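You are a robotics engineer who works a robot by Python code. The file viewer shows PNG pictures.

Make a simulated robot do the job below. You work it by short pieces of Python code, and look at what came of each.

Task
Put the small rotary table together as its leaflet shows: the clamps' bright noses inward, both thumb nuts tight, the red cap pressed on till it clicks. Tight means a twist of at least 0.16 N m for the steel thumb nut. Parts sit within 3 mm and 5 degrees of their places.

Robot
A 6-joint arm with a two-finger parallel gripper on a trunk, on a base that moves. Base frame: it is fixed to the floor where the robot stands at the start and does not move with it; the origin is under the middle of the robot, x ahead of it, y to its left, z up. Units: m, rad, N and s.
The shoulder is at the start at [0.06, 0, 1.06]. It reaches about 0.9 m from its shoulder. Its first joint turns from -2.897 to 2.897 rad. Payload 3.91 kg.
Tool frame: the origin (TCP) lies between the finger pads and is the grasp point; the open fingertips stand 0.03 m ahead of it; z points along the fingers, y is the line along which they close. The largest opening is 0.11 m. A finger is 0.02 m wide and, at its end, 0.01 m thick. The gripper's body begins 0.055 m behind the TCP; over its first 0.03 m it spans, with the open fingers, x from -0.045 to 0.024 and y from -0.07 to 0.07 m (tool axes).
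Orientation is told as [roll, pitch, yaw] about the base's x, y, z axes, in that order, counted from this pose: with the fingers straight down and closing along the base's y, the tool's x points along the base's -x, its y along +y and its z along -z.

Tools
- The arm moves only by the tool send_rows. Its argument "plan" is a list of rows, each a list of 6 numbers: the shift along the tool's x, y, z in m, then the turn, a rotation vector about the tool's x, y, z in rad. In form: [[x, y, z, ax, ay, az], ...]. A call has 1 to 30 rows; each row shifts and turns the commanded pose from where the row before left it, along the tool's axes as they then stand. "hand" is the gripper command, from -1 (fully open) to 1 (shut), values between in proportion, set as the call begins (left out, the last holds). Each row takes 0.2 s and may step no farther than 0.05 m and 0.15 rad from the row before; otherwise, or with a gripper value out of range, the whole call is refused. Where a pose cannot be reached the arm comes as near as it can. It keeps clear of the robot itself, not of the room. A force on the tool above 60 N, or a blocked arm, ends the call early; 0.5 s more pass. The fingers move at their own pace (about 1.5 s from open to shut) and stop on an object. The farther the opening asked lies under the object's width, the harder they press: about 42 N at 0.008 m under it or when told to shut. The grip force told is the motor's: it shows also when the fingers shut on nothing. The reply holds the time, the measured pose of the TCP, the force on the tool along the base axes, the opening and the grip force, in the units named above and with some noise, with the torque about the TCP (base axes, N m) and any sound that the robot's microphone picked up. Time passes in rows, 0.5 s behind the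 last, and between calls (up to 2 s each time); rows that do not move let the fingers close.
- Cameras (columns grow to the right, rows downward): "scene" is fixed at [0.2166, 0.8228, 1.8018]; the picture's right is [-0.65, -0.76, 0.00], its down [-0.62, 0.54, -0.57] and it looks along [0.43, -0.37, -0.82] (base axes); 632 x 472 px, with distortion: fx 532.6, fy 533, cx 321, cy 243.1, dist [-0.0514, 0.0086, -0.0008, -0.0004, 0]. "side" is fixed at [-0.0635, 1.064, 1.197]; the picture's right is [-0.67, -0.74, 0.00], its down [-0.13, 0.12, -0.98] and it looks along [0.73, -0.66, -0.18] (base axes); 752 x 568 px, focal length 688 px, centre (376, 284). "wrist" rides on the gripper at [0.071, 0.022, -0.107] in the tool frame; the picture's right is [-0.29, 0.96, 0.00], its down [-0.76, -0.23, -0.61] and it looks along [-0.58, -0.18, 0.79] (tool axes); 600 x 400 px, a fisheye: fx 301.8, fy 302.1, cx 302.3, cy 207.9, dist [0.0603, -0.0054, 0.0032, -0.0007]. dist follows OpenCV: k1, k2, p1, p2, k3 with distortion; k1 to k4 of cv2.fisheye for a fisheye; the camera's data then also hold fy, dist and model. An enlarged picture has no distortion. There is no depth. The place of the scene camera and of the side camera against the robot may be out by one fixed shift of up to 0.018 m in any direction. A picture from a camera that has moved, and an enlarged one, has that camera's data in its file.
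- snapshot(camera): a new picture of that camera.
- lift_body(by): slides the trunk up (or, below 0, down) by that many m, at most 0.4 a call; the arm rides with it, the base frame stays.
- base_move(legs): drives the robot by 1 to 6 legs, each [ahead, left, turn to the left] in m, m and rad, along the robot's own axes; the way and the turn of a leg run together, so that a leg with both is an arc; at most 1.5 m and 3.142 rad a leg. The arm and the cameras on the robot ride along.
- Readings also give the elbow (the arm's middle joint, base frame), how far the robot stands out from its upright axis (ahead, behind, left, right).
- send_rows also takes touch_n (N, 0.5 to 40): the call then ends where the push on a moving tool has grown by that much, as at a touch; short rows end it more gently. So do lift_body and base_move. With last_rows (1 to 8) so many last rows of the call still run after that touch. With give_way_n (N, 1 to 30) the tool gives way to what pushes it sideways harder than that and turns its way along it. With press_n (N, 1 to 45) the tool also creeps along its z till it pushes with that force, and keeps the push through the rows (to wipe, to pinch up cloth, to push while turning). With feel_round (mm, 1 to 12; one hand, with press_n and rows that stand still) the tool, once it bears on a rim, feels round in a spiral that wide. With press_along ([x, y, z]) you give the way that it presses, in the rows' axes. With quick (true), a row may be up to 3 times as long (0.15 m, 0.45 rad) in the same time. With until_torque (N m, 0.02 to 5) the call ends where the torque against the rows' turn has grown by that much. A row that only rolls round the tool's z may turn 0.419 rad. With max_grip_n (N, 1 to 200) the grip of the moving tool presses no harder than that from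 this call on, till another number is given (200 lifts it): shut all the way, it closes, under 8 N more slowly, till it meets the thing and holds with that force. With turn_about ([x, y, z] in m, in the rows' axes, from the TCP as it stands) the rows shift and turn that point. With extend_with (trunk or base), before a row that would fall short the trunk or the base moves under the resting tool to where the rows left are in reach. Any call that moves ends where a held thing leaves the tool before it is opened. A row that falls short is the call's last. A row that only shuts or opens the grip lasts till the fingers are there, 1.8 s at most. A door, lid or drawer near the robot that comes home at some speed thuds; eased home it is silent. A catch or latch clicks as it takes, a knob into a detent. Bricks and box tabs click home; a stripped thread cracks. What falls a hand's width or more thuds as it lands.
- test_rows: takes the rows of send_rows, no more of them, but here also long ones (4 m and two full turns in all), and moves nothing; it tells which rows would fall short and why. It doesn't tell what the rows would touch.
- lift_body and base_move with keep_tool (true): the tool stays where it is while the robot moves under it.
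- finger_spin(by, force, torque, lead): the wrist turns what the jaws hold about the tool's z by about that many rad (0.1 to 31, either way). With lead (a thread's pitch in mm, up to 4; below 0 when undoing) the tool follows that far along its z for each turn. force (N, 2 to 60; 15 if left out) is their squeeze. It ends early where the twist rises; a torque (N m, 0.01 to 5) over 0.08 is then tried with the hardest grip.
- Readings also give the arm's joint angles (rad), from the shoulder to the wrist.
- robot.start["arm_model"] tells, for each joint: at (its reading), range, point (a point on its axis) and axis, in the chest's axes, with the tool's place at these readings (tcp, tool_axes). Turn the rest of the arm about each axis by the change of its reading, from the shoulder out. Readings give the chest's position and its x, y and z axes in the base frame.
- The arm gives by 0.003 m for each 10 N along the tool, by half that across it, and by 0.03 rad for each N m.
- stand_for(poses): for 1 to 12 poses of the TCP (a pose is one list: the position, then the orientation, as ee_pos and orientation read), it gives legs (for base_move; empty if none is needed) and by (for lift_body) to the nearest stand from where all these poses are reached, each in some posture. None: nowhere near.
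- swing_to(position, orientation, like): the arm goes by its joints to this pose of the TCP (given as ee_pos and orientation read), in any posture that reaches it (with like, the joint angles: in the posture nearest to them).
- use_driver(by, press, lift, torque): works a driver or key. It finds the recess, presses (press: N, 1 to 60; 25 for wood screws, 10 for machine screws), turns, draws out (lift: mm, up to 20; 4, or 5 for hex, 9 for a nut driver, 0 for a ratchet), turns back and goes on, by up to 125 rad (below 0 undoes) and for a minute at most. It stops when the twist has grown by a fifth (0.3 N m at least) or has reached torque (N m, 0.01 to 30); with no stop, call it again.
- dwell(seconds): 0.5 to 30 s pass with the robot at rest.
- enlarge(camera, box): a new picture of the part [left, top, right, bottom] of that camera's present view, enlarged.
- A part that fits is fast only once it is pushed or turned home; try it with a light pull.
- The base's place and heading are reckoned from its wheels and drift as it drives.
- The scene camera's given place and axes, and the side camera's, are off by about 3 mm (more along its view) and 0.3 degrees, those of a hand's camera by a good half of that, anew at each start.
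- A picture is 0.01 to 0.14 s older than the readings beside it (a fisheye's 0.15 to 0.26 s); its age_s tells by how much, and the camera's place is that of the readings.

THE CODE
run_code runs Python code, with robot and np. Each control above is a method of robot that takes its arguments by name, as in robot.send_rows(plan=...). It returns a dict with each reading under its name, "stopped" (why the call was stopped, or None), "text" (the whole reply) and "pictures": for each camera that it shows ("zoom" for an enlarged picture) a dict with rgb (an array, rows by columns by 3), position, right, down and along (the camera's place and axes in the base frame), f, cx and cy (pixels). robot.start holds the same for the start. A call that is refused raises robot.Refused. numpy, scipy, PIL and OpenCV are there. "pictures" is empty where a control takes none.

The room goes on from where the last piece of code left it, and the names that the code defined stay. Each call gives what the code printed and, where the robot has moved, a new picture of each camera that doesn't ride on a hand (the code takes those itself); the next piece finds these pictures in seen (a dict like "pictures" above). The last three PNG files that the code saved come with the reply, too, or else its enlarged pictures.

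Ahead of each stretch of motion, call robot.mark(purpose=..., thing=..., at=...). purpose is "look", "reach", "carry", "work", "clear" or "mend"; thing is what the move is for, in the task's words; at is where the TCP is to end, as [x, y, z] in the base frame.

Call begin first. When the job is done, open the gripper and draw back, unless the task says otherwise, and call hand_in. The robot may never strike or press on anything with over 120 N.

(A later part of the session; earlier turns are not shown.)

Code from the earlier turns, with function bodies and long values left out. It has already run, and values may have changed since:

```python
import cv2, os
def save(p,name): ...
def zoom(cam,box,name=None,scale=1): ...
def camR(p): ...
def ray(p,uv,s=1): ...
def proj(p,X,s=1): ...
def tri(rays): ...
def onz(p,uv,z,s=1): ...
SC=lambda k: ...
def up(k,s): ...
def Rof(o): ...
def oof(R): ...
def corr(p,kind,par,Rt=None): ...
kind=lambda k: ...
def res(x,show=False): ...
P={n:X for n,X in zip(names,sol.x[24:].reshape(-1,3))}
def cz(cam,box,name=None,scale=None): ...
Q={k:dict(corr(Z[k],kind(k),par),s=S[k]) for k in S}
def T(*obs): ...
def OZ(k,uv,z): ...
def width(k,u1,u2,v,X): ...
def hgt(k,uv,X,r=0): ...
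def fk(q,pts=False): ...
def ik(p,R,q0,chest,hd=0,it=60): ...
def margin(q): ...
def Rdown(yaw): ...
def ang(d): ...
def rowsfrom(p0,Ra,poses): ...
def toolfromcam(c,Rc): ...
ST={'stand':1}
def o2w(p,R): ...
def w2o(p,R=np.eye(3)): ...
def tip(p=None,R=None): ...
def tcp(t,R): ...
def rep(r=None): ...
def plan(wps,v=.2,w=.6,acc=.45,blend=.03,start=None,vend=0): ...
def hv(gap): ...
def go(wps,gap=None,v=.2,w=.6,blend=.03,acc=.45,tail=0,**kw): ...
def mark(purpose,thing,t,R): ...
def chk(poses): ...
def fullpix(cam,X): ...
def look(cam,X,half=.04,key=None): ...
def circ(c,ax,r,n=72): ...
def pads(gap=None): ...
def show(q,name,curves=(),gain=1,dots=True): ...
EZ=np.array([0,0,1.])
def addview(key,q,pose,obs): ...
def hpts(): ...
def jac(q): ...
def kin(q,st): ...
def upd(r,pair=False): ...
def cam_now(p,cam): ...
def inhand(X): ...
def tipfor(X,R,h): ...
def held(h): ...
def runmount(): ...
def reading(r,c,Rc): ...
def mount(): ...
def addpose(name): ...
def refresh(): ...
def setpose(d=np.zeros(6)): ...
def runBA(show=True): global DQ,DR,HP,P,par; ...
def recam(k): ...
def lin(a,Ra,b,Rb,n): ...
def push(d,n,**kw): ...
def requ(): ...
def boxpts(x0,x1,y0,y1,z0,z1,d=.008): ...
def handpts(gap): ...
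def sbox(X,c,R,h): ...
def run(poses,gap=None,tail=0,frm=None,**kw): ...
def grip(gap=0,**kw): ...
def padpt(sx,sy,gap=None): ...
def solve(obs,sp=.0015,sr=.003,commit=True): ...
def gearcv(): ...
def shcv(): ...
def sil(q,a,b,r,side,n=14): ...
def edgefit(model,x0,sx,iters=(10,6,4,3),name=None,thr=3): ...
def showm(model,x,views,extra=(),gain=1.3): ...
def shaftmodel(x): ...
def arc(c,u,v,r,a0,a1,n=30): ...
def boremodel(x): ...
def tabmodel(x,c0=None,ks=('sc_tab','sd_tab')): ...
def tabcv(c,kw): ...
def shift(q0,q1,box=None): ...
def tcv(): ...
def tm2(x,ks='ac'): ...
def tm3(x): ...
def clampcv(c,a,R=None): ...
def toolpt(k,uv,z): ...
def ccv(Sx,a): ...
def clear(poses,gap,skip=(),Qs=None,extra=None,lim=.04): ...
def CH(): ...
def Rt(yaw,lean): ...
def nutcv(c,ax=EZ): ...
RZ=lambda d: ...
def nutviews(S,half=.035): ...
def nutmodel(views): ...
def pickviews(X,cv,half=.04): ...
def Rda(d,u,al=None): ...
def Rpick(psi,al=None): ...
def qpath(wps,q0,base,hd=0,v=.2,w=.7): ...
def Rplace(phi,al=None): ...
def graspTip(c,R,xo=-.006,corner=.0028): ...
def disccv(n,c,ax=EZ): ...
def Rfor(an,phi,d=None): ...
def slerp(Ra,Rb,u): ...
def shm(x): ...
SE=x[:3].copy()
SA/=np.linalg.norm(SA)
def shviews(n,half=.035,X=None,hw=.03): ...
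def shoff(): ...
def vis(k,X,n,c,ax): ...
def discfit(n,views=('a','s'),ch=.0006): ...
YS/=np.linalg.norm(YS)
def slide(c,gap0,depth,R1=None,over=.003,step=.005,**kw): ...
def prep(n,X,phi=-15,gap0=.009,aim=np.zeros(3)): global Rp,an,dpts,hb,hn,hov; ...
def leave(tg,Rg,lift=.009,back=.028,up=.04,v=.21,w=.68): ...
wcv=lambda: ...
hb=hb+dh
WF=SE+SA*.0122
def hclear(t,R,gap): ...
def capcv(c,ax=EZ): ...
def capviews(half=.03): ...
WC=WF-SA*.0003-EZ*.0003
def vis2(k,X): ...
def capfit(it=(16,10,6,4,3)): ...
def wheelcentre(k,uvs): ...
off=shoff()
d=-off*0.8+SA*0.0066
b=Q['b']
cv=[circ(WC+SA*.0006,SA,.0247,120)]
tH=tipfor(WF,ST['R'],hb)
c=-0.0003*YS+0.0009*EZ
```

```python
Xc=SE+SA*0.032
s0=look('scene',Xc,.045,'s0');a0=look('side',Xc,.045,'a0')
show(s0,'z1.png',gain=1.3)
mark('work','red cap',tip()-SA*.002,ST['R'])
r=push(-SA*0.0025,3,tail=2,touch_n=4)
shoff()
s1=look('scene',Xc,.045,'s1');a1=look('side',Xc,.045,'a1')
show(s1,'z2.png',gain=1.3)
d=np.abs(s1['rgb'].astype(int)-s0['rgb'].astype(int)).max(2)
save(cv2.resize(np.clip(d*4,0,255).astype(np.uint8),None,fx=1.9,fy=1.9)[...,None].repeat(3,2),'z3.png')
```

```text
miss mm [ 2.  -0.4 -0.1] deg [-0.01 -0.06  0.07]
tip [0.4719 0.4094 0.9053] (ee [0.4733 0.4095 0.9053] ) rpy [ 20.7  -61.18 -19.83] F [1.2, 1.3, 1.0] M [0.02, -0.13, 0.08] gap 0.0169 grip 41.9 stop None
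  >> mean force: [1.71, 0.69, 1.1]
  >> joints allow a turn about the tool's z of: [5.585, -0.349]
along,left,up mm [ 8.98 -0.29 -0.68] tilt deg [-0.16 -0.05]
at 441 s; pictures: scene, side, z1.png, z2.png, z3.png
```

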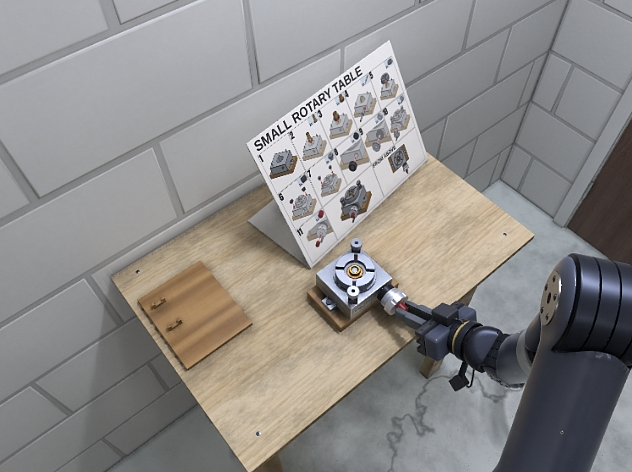

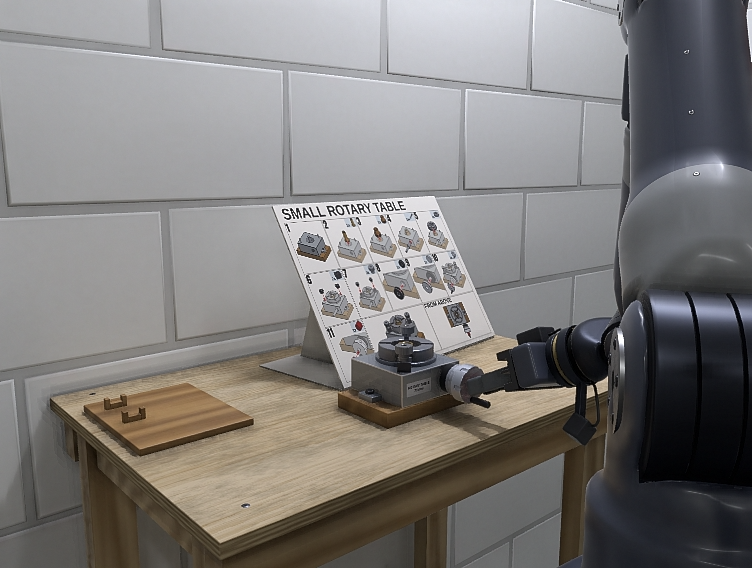

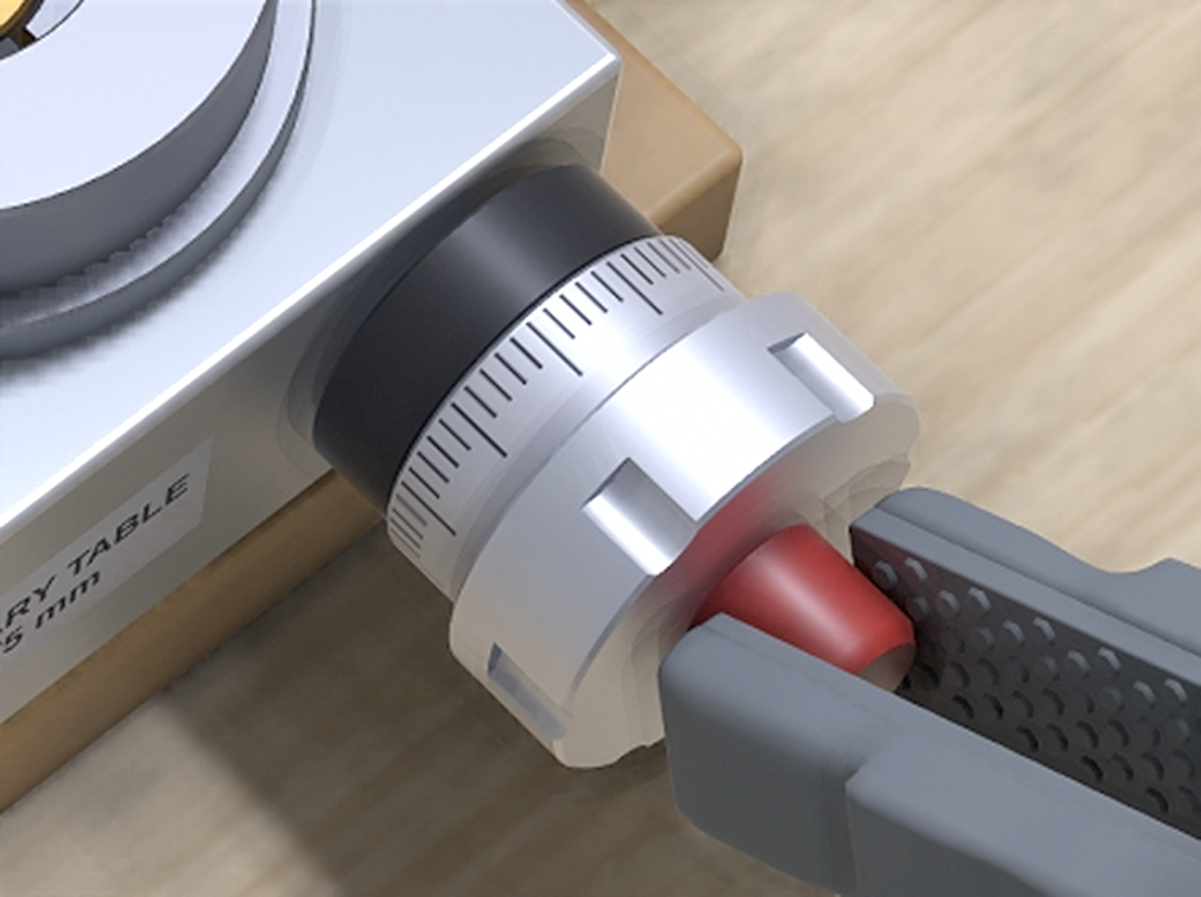

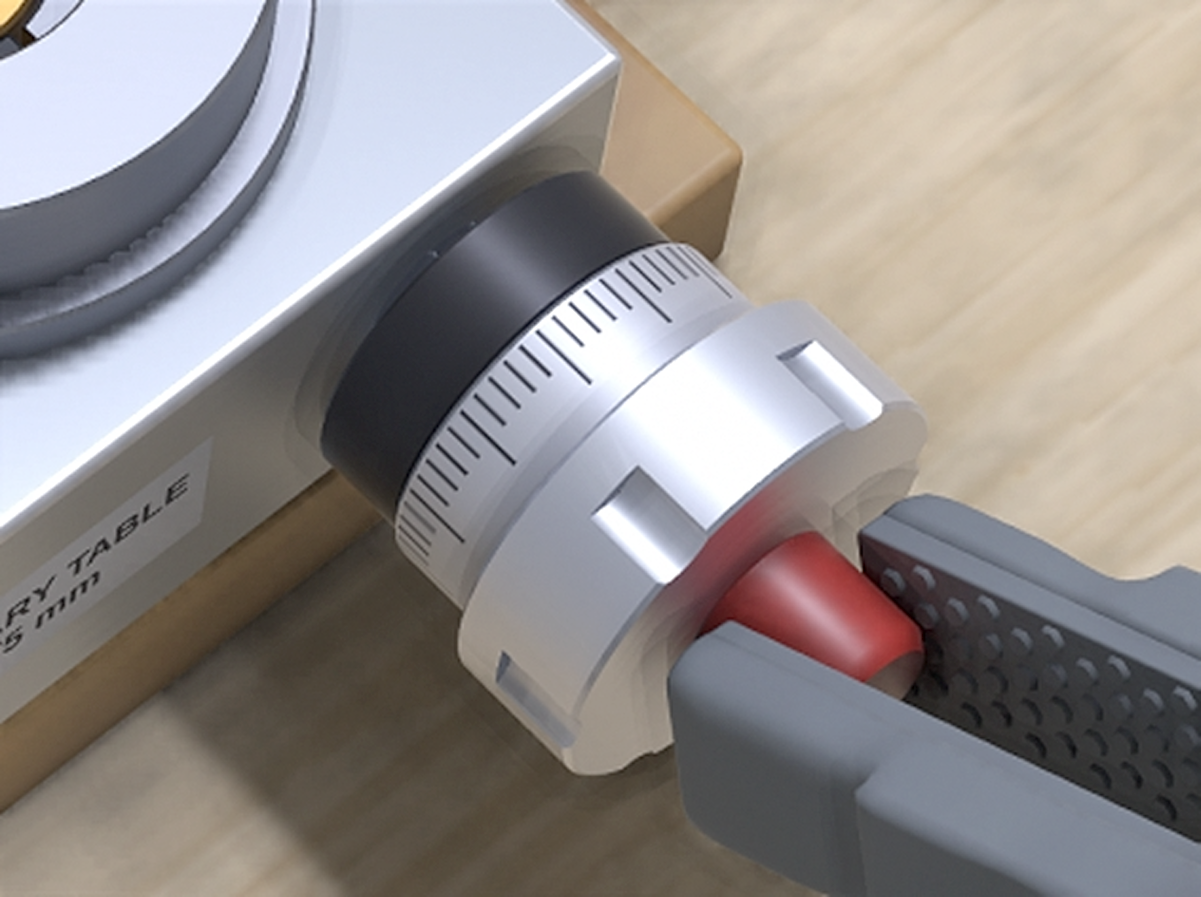

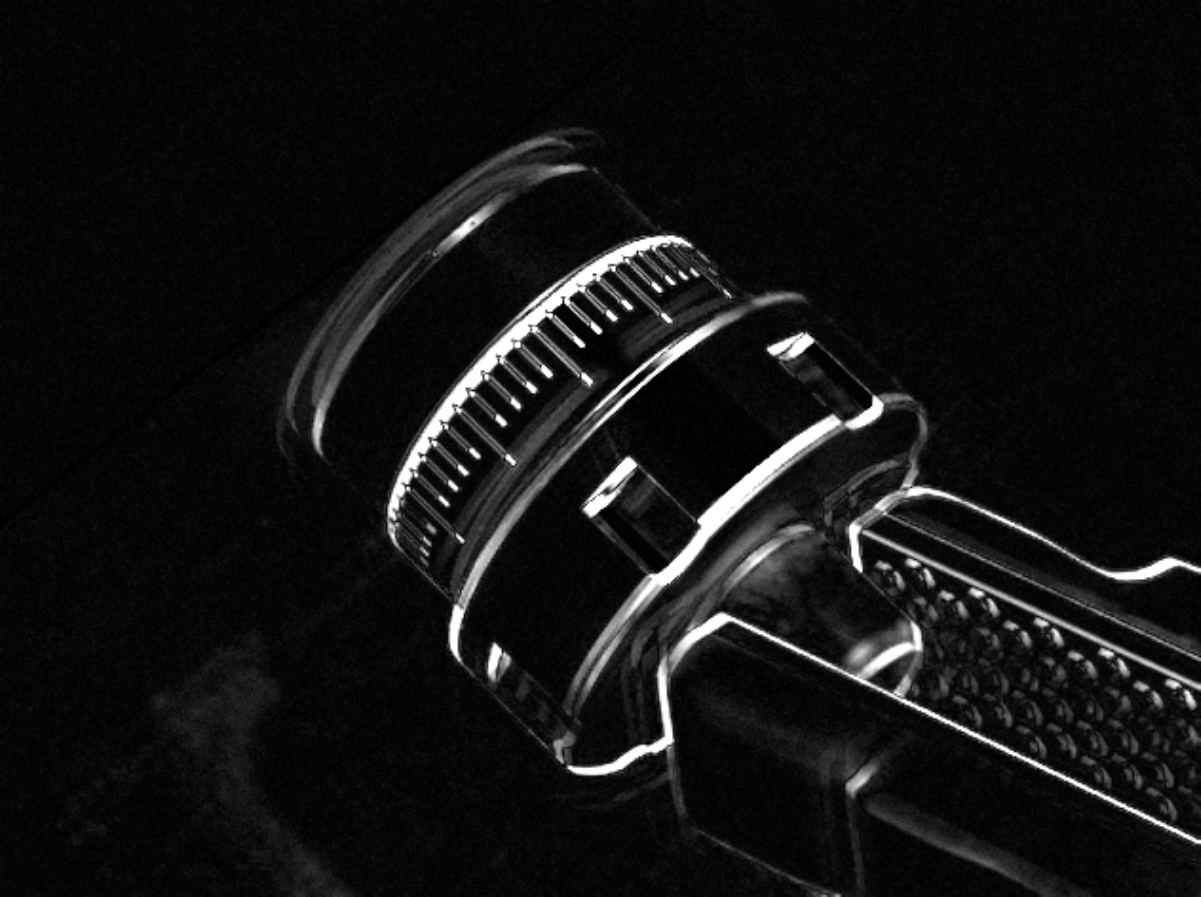

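```python
mark('work','red cap',tip()+SA*.002,ST['R'])
r=push(SA*0.007,7,touch_n=12)
shoff()
s1=look('scene',Xc,.045,'s1');a1=look('side',Xc,.045,'a1')
show(s1,'z2.png',gain=1.3)
d=np.abs(s1['rgb'].astype(int)-s0['rgb'].astype(int)).max(2)
save(cv2.resize(np.clip(d*4,0,255).astype(np.uint8),None,fx=1.9,fy=1.9)[...,None].repeat(3,2),'z3.png')
```

```text
miss mm [-5.4  1.2  0.9] deg [ 0.06  0.41 -0.31]
tip [0.4735 0.4103 0.9062] (ee [0.474  0.41   0.9065] ) rpy [ 20.63 -61.04 -19.89] F [-9.9, -1.3, 1.5] M [-0.03, 0.0, 0.0] gap 0.0169 grip 42.1 stop None
  >> joints allow a turn about the tool's z of: [5.585, -0.349]
along,left,up mm [10.56  0.68  0.16] tilt deg [-0.26 -0.2 ]
at 443 s; pictures: scene, side, z2.png, z3.png
```

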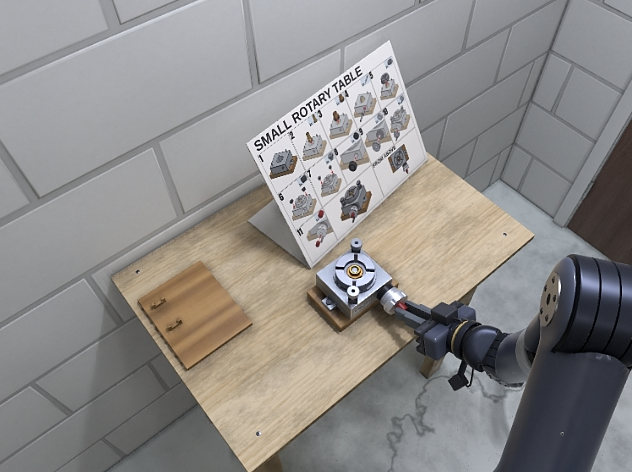

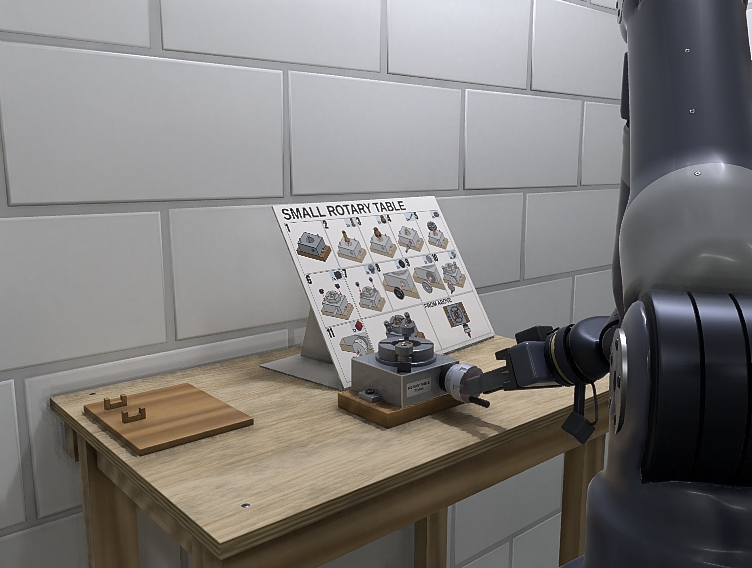

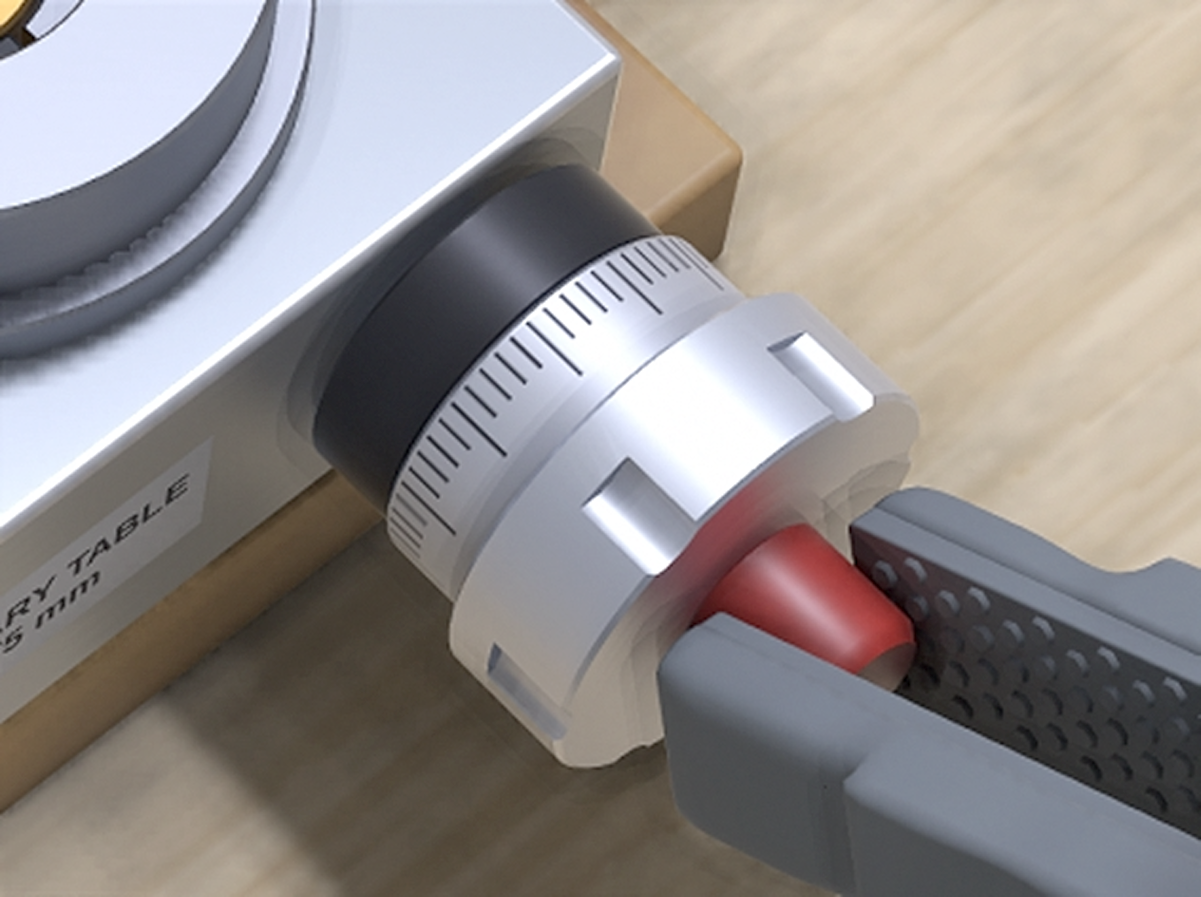

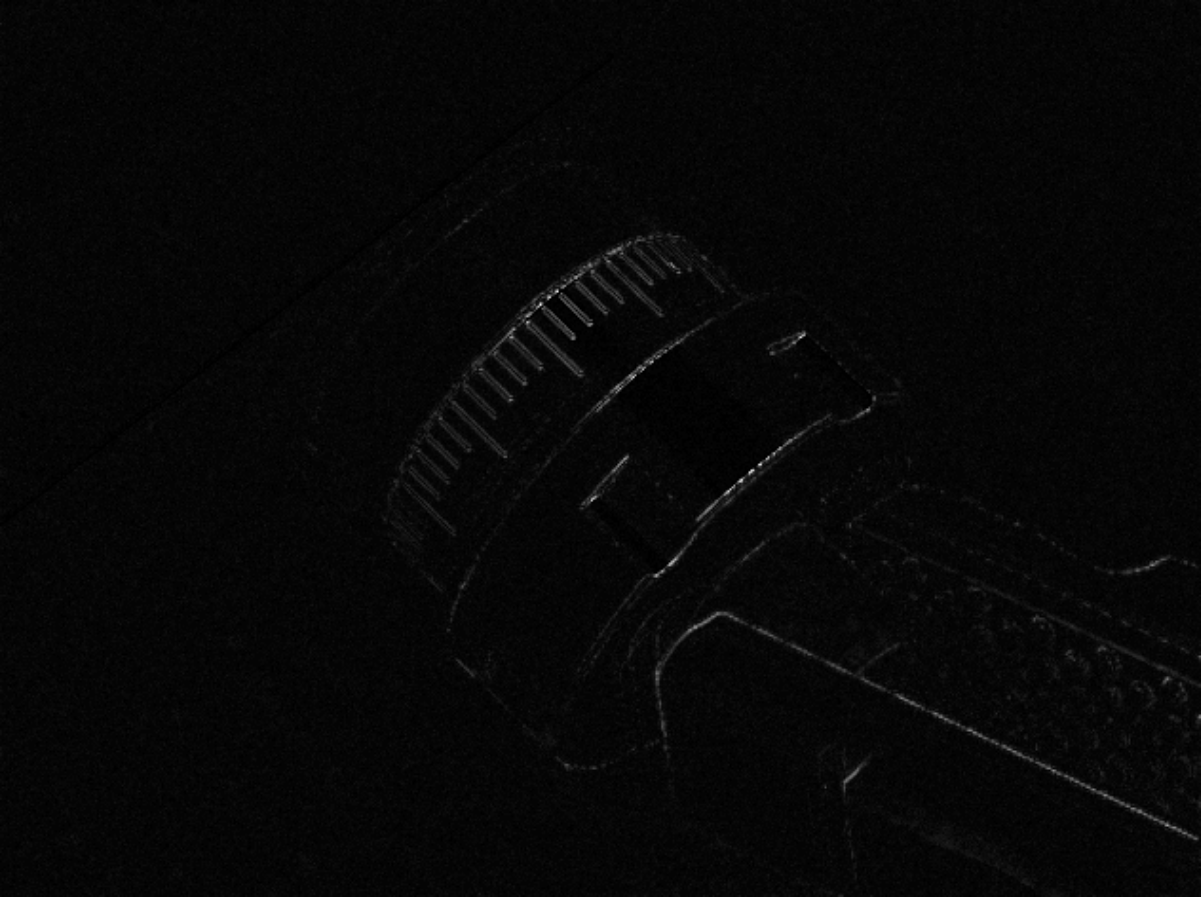

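```python
R=ST['R'];t=tip()
for g in (0.0169,0.024,0.028,0.032): print(g,hclear(t,R,g))
t1=t-R[:,2]*0.04
t2=t-SA*0.075+EZ*0.085
ps=plan([(t1,R),(t2,R)],v=.15,blend=.02)
print(len(ps),[round(hclear(tip(p,Rr),Rr,0.028)[0],1) for p,Rr in ps])
rows=rowsfrom(ST['p'],ST['R'],ps)
print(robot.test_rows(plan=rows)['text'])
print(chk(ps)[-1])
```

```text
0.0169 (np.float64(5.508716392186235), np.float64(4.136104977461775))
0.024 (np.float64(7.547573150495652), np.float64(4.115620192886958))
0.028 (np.float64(8.978251052936269), np.float64(4.10407946918287))
0.032 (np.float64(10.540669528674409), np.float64(4.092538745478783))
6 [np.float64(11.5), np.float64(24.3), np.float64(50.1), np.float64(77.0), np.float64(99.5), np.float64(107.1)]
every row is in reach
rows 6 ik err 0.0 margin 0.42 max dq 0.09 q end [ 1.19  0.45  0.    2.14  1.58  1.01 -2.33]
[ 1.1872  0.4536  0.      2.1397  1.577   1.0072 -2.3257  0.      0.5132]
at 443 s; pictures: scene, side
```

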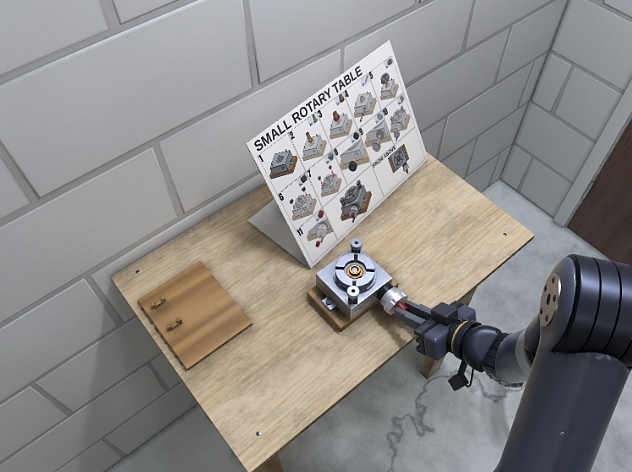

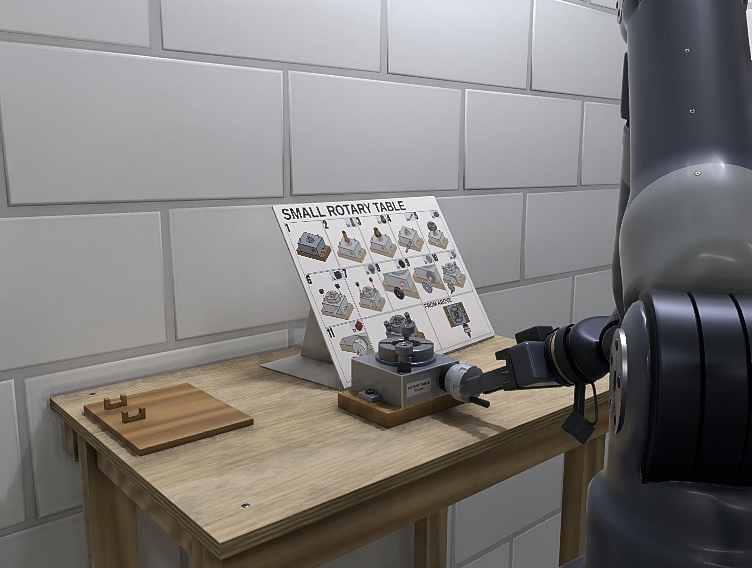

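```python
mark('clear','red cap',t2,R)
r=push(-SA*0.002,1,gap=0.034,tail=3)
assert r['finger_gap']>0.024
ps=plan([(t1,R),(t2,R)],v=.15,blend=.02)
r=run(ps,tail=1,hand=-1)
s1=look('scene',Xc,.045,'s1');show(s1,'z1.png',gain=1.3)
a1=look('side',Xc,.045,'a1');show(a1,'z2.png',gain=1.3)
d=np.abs(s1['rgb'].astype(int)-s0['rgb'].astype(int)).max(2)
save(cv2.resize(np.clip(d*4,0,255).astype(np.uint8),None,fx=1.9,fy=1.9)[...,None].repeat(3,2),'z3.png')
```

```text
miss mm [ 4.6 -0.3  1.1] deg [0.02 0.27 0.  ]
tip [0.4744 0.4101 0.9068] (ee [0.4759 0.4103 0.9067] ) rpy [ 20.58 -60.94 -19.84] F [-0.6, 0.2, 0.0] M [0.02, 0.0, 0.0] gap 0.0339 grip 0.1 stop None
  >> mean force: [-1.19, -0.06, -0.05]
  >> joints allow a turn about the tool's z of: [5.585, -0.349]
miss mm [ 0.8  1.1 -2.3] deg [ 0.1   0.22 -0.1 ]
tip [0.3992 0.4131 0.9889] (ee [0.3991 0.4137 0.9891] ) rpy [ 20.65 -60.95 -19.94] F [0.3, -0.6, 0.3] M [0.01, 0.03, -0.04] gap 0.1099 grip 0.2 stop None
  >> joints allow a turn about the tool's z of: [5.236, -0.698]
at 445 s; pictures: scene, side, z1.png, z2.png, z3.png
```

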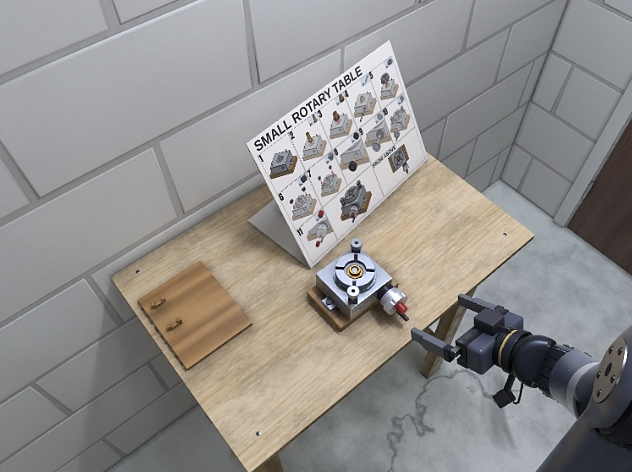

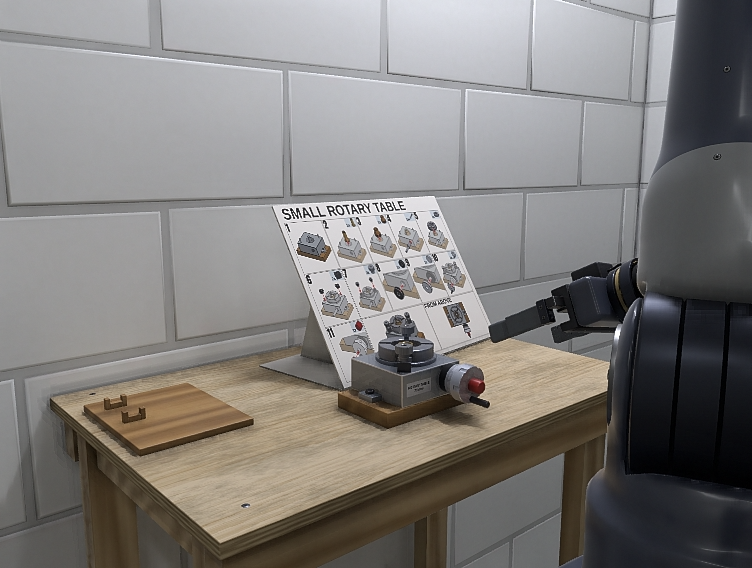

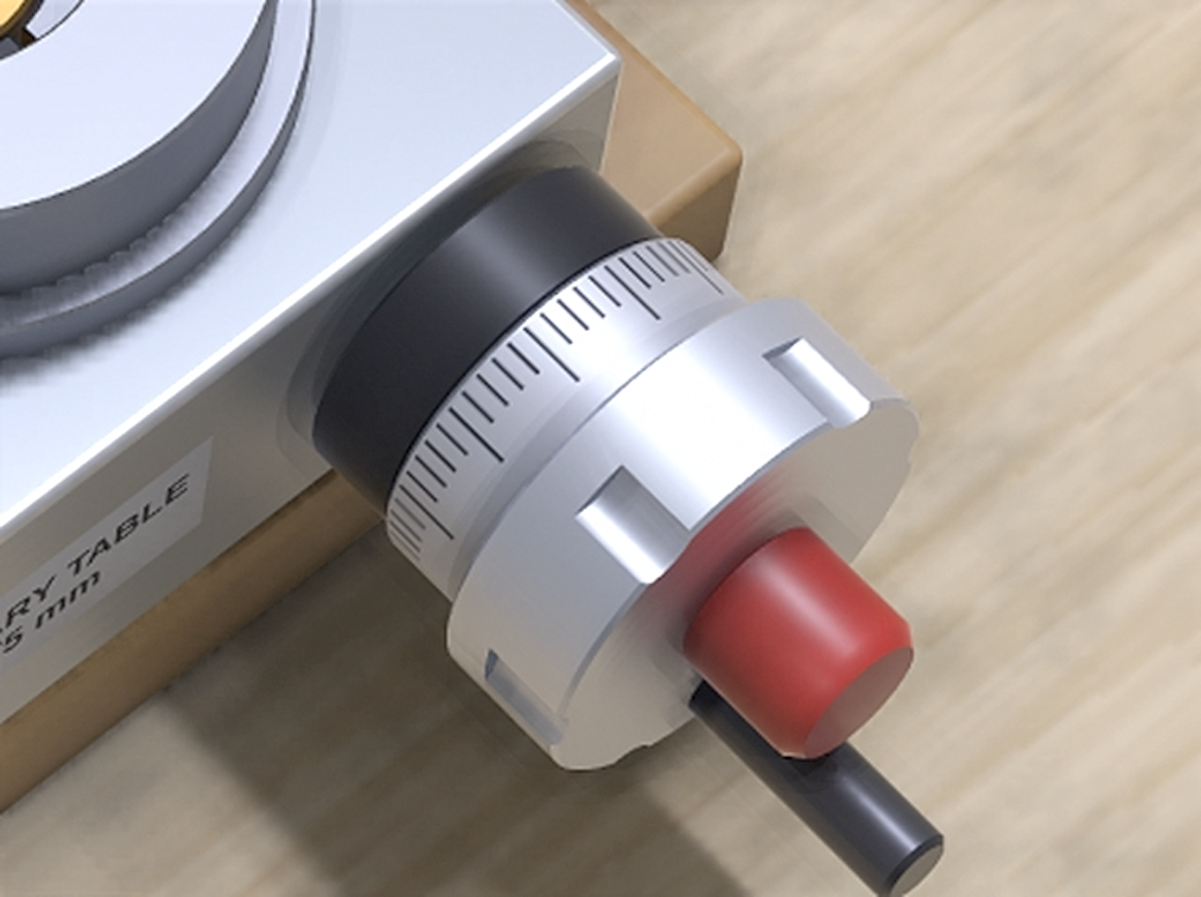

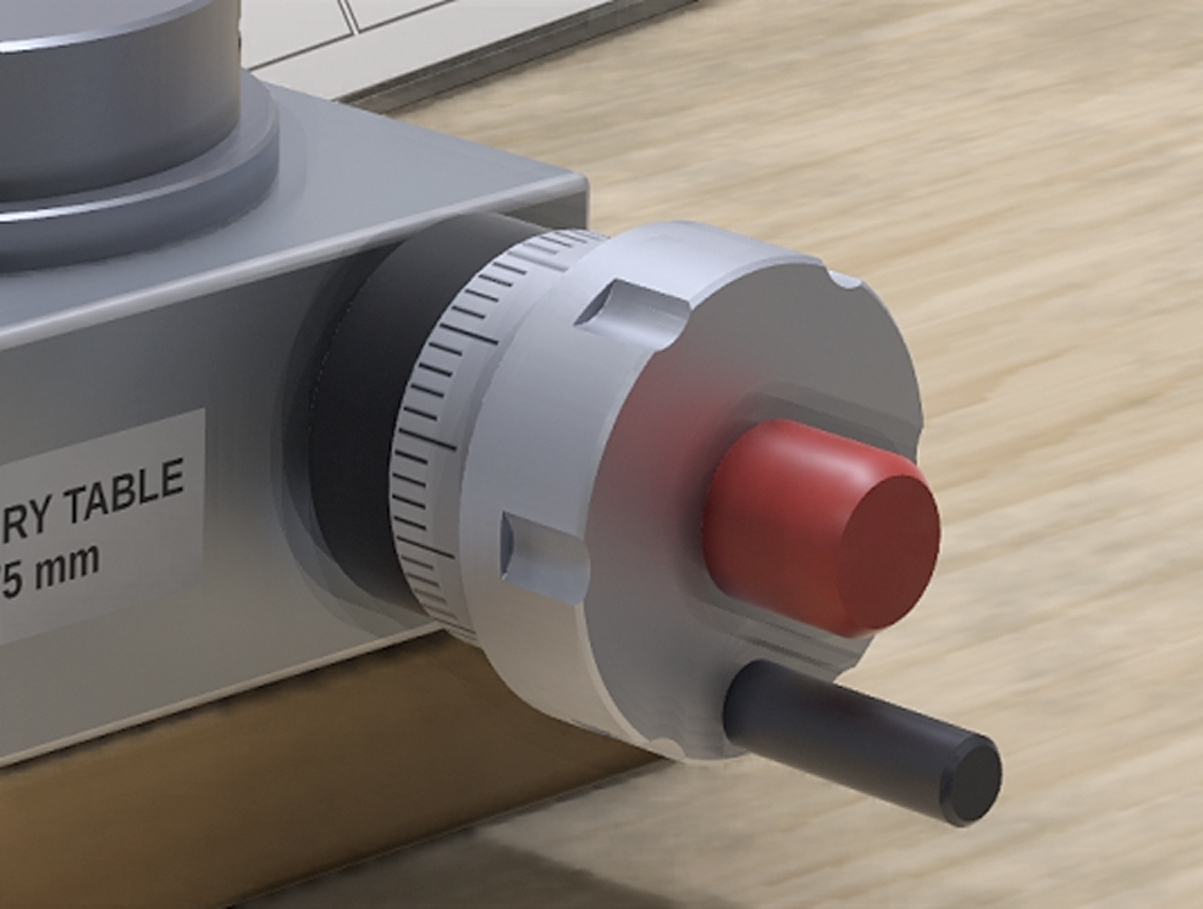

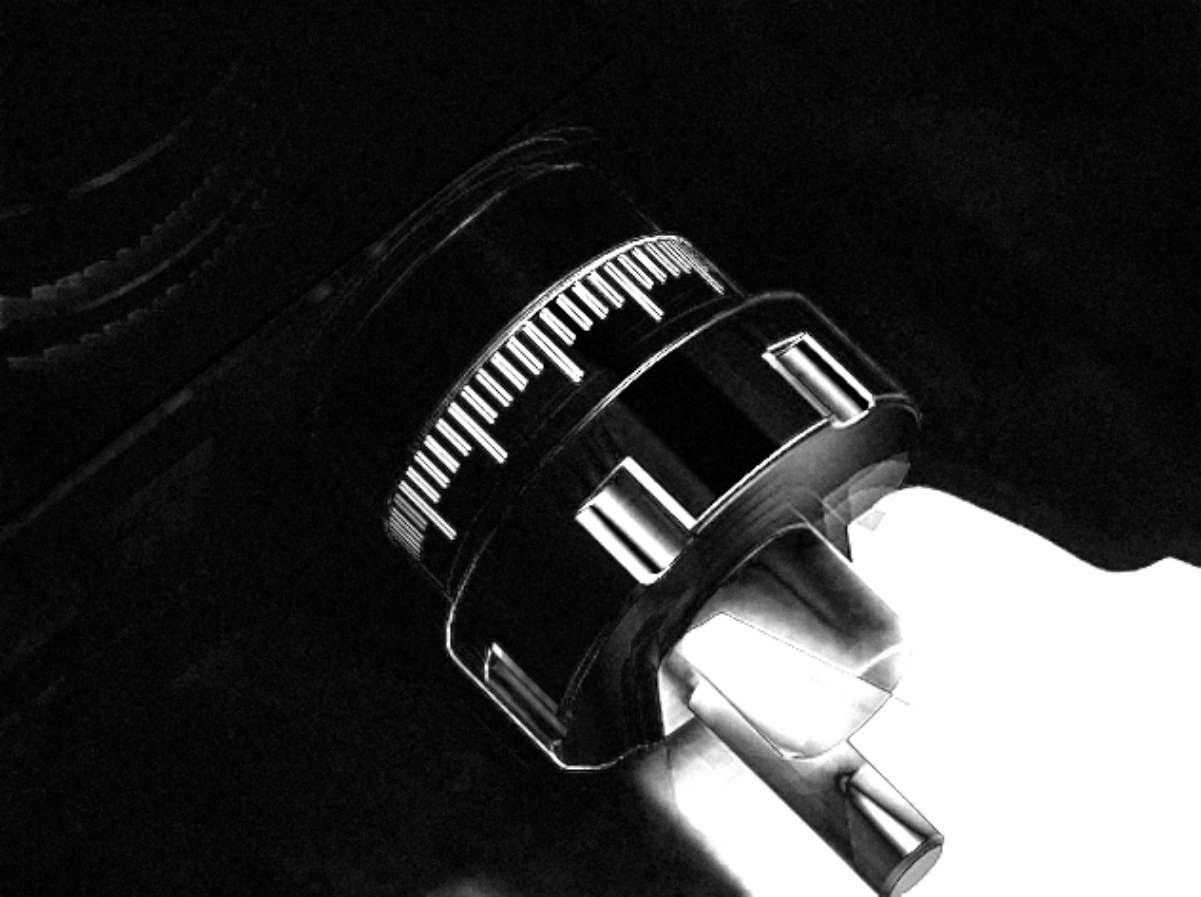

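```python
C0=np.r_[P['post'][:2],0.925]
q=look('scene',C0-SA*.02,.095,'sf');show(q,'z1.png',gain=1.2)
q=look('side',C0-SA*.02,.085,'af');show(q,'z2.png',gain=1.3)
p=robot.enlarge(camera='scene',box=[325,135,425,235])['pictures']['zoom']
save(cv2.resize(p['rgb'],None,fx=2,fy=2,interpolation=cv2.INTER_CUBIC),'z3.png')
```

```text
at 445 s; pictures: z1.png, z2.png, z3.png
```

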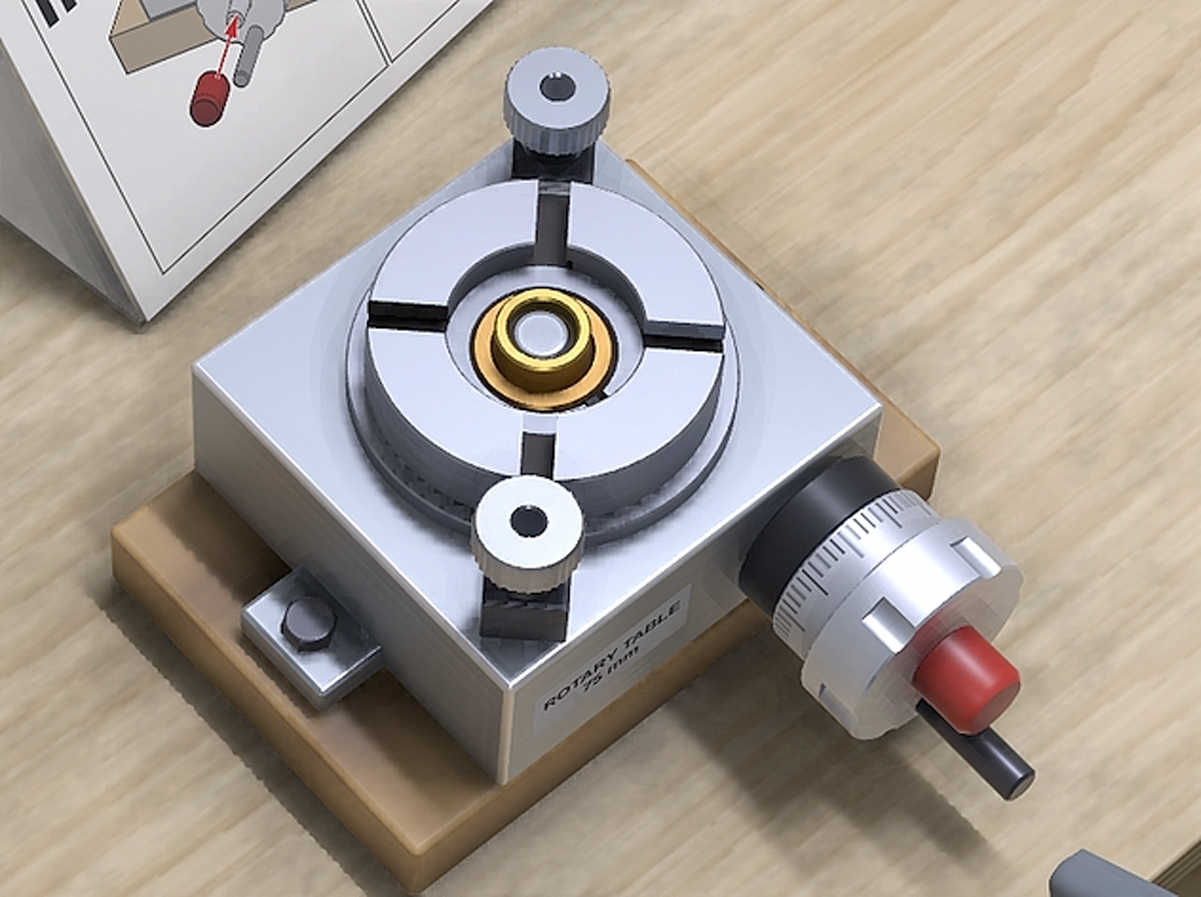

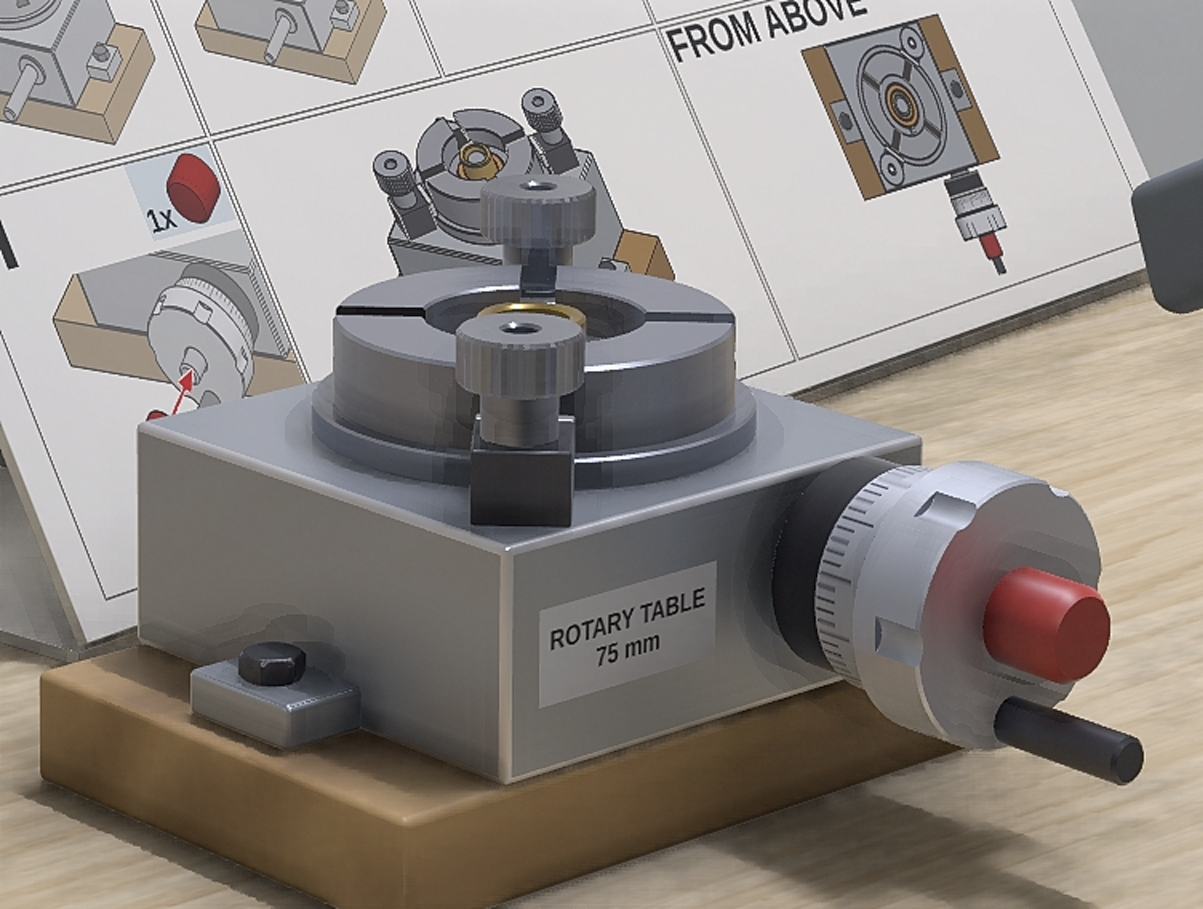

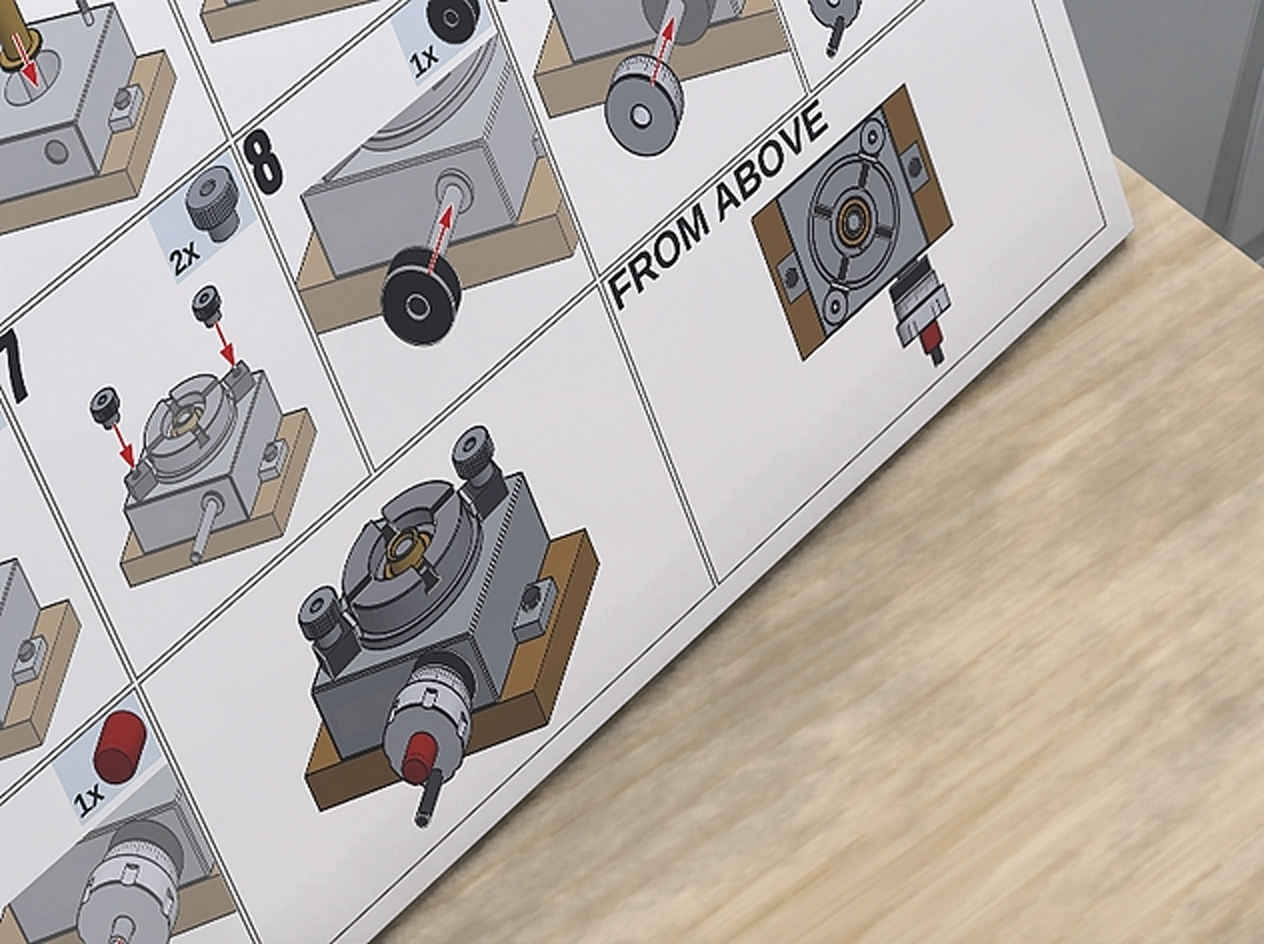

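```python
a=robot.start['pictures']['scene']['rgb'];b=robot.snapshot(camera='scene')['pictures']['scene']['rgb']
d=np.clip(np.abs(a.astype(int)-b.astype(int)).max(2)*3,0,255).astype(np.uint8)
save(np.ascontiguousarray(np.vstack([np.hstack([a,b]),np.hstack([d[...,None].repeat(3,2),((a.astype(int)+b)//2).astype(np.uint8)])])),'z1.png')
q=look('wrist',C0-SA*.02,.1,'bf');show(q,'z2.png',gain=1.3)
```

```text
at 445 s; pictures: z1.png, z2.png
```

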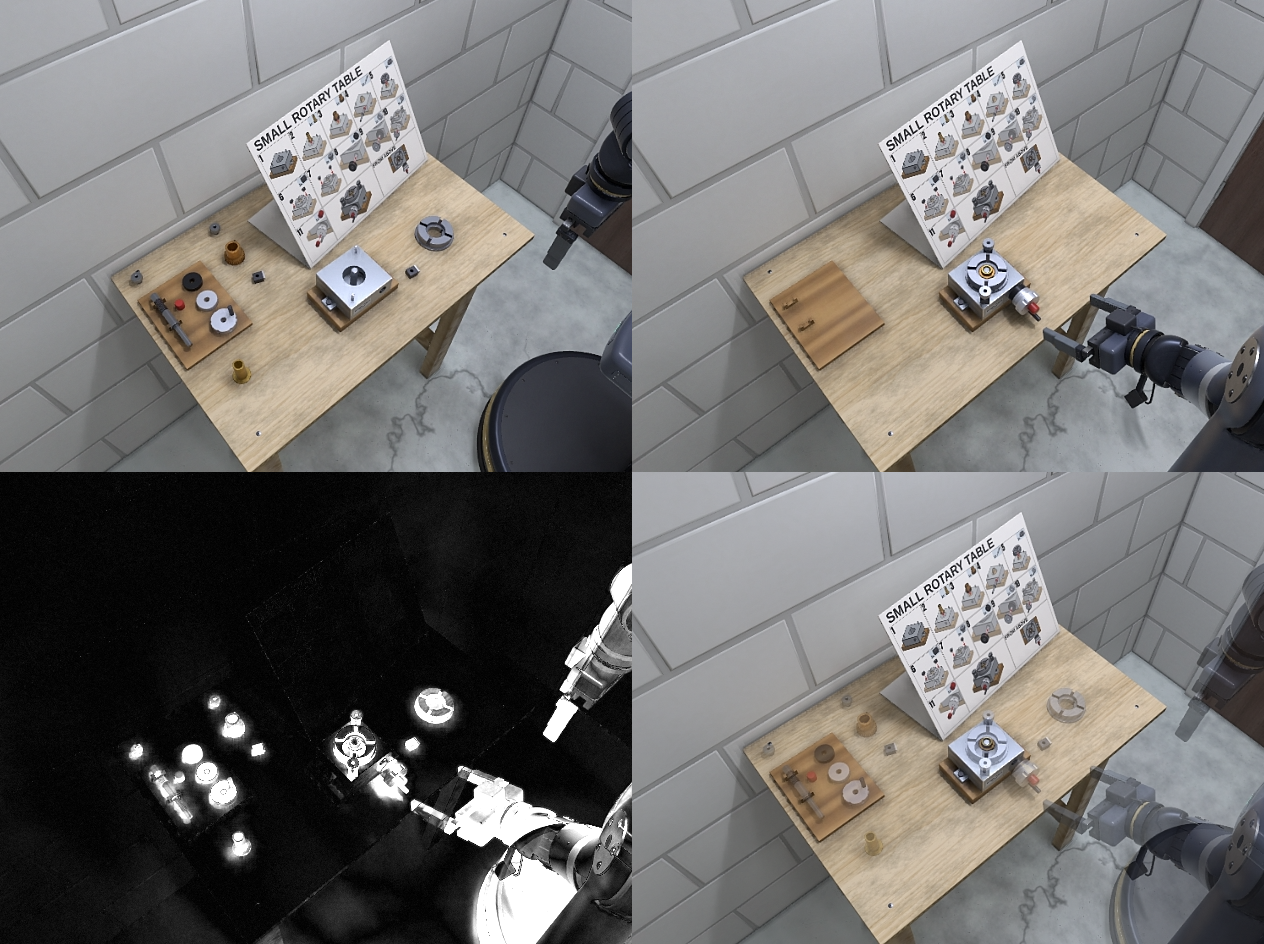

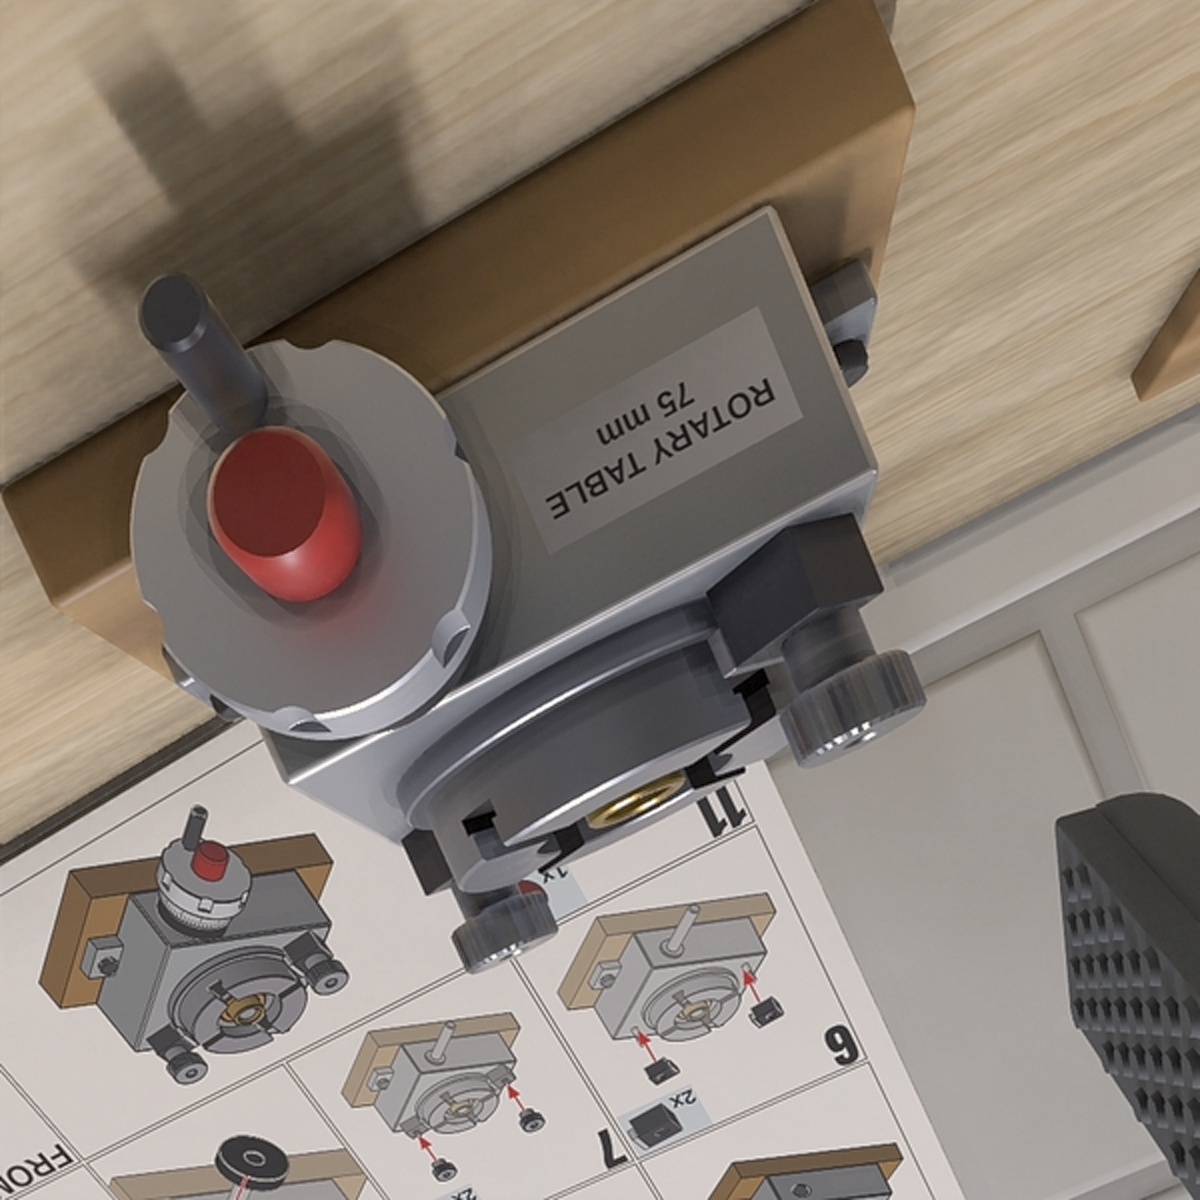

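Request:
hand_in()

```text
Handed in.
```

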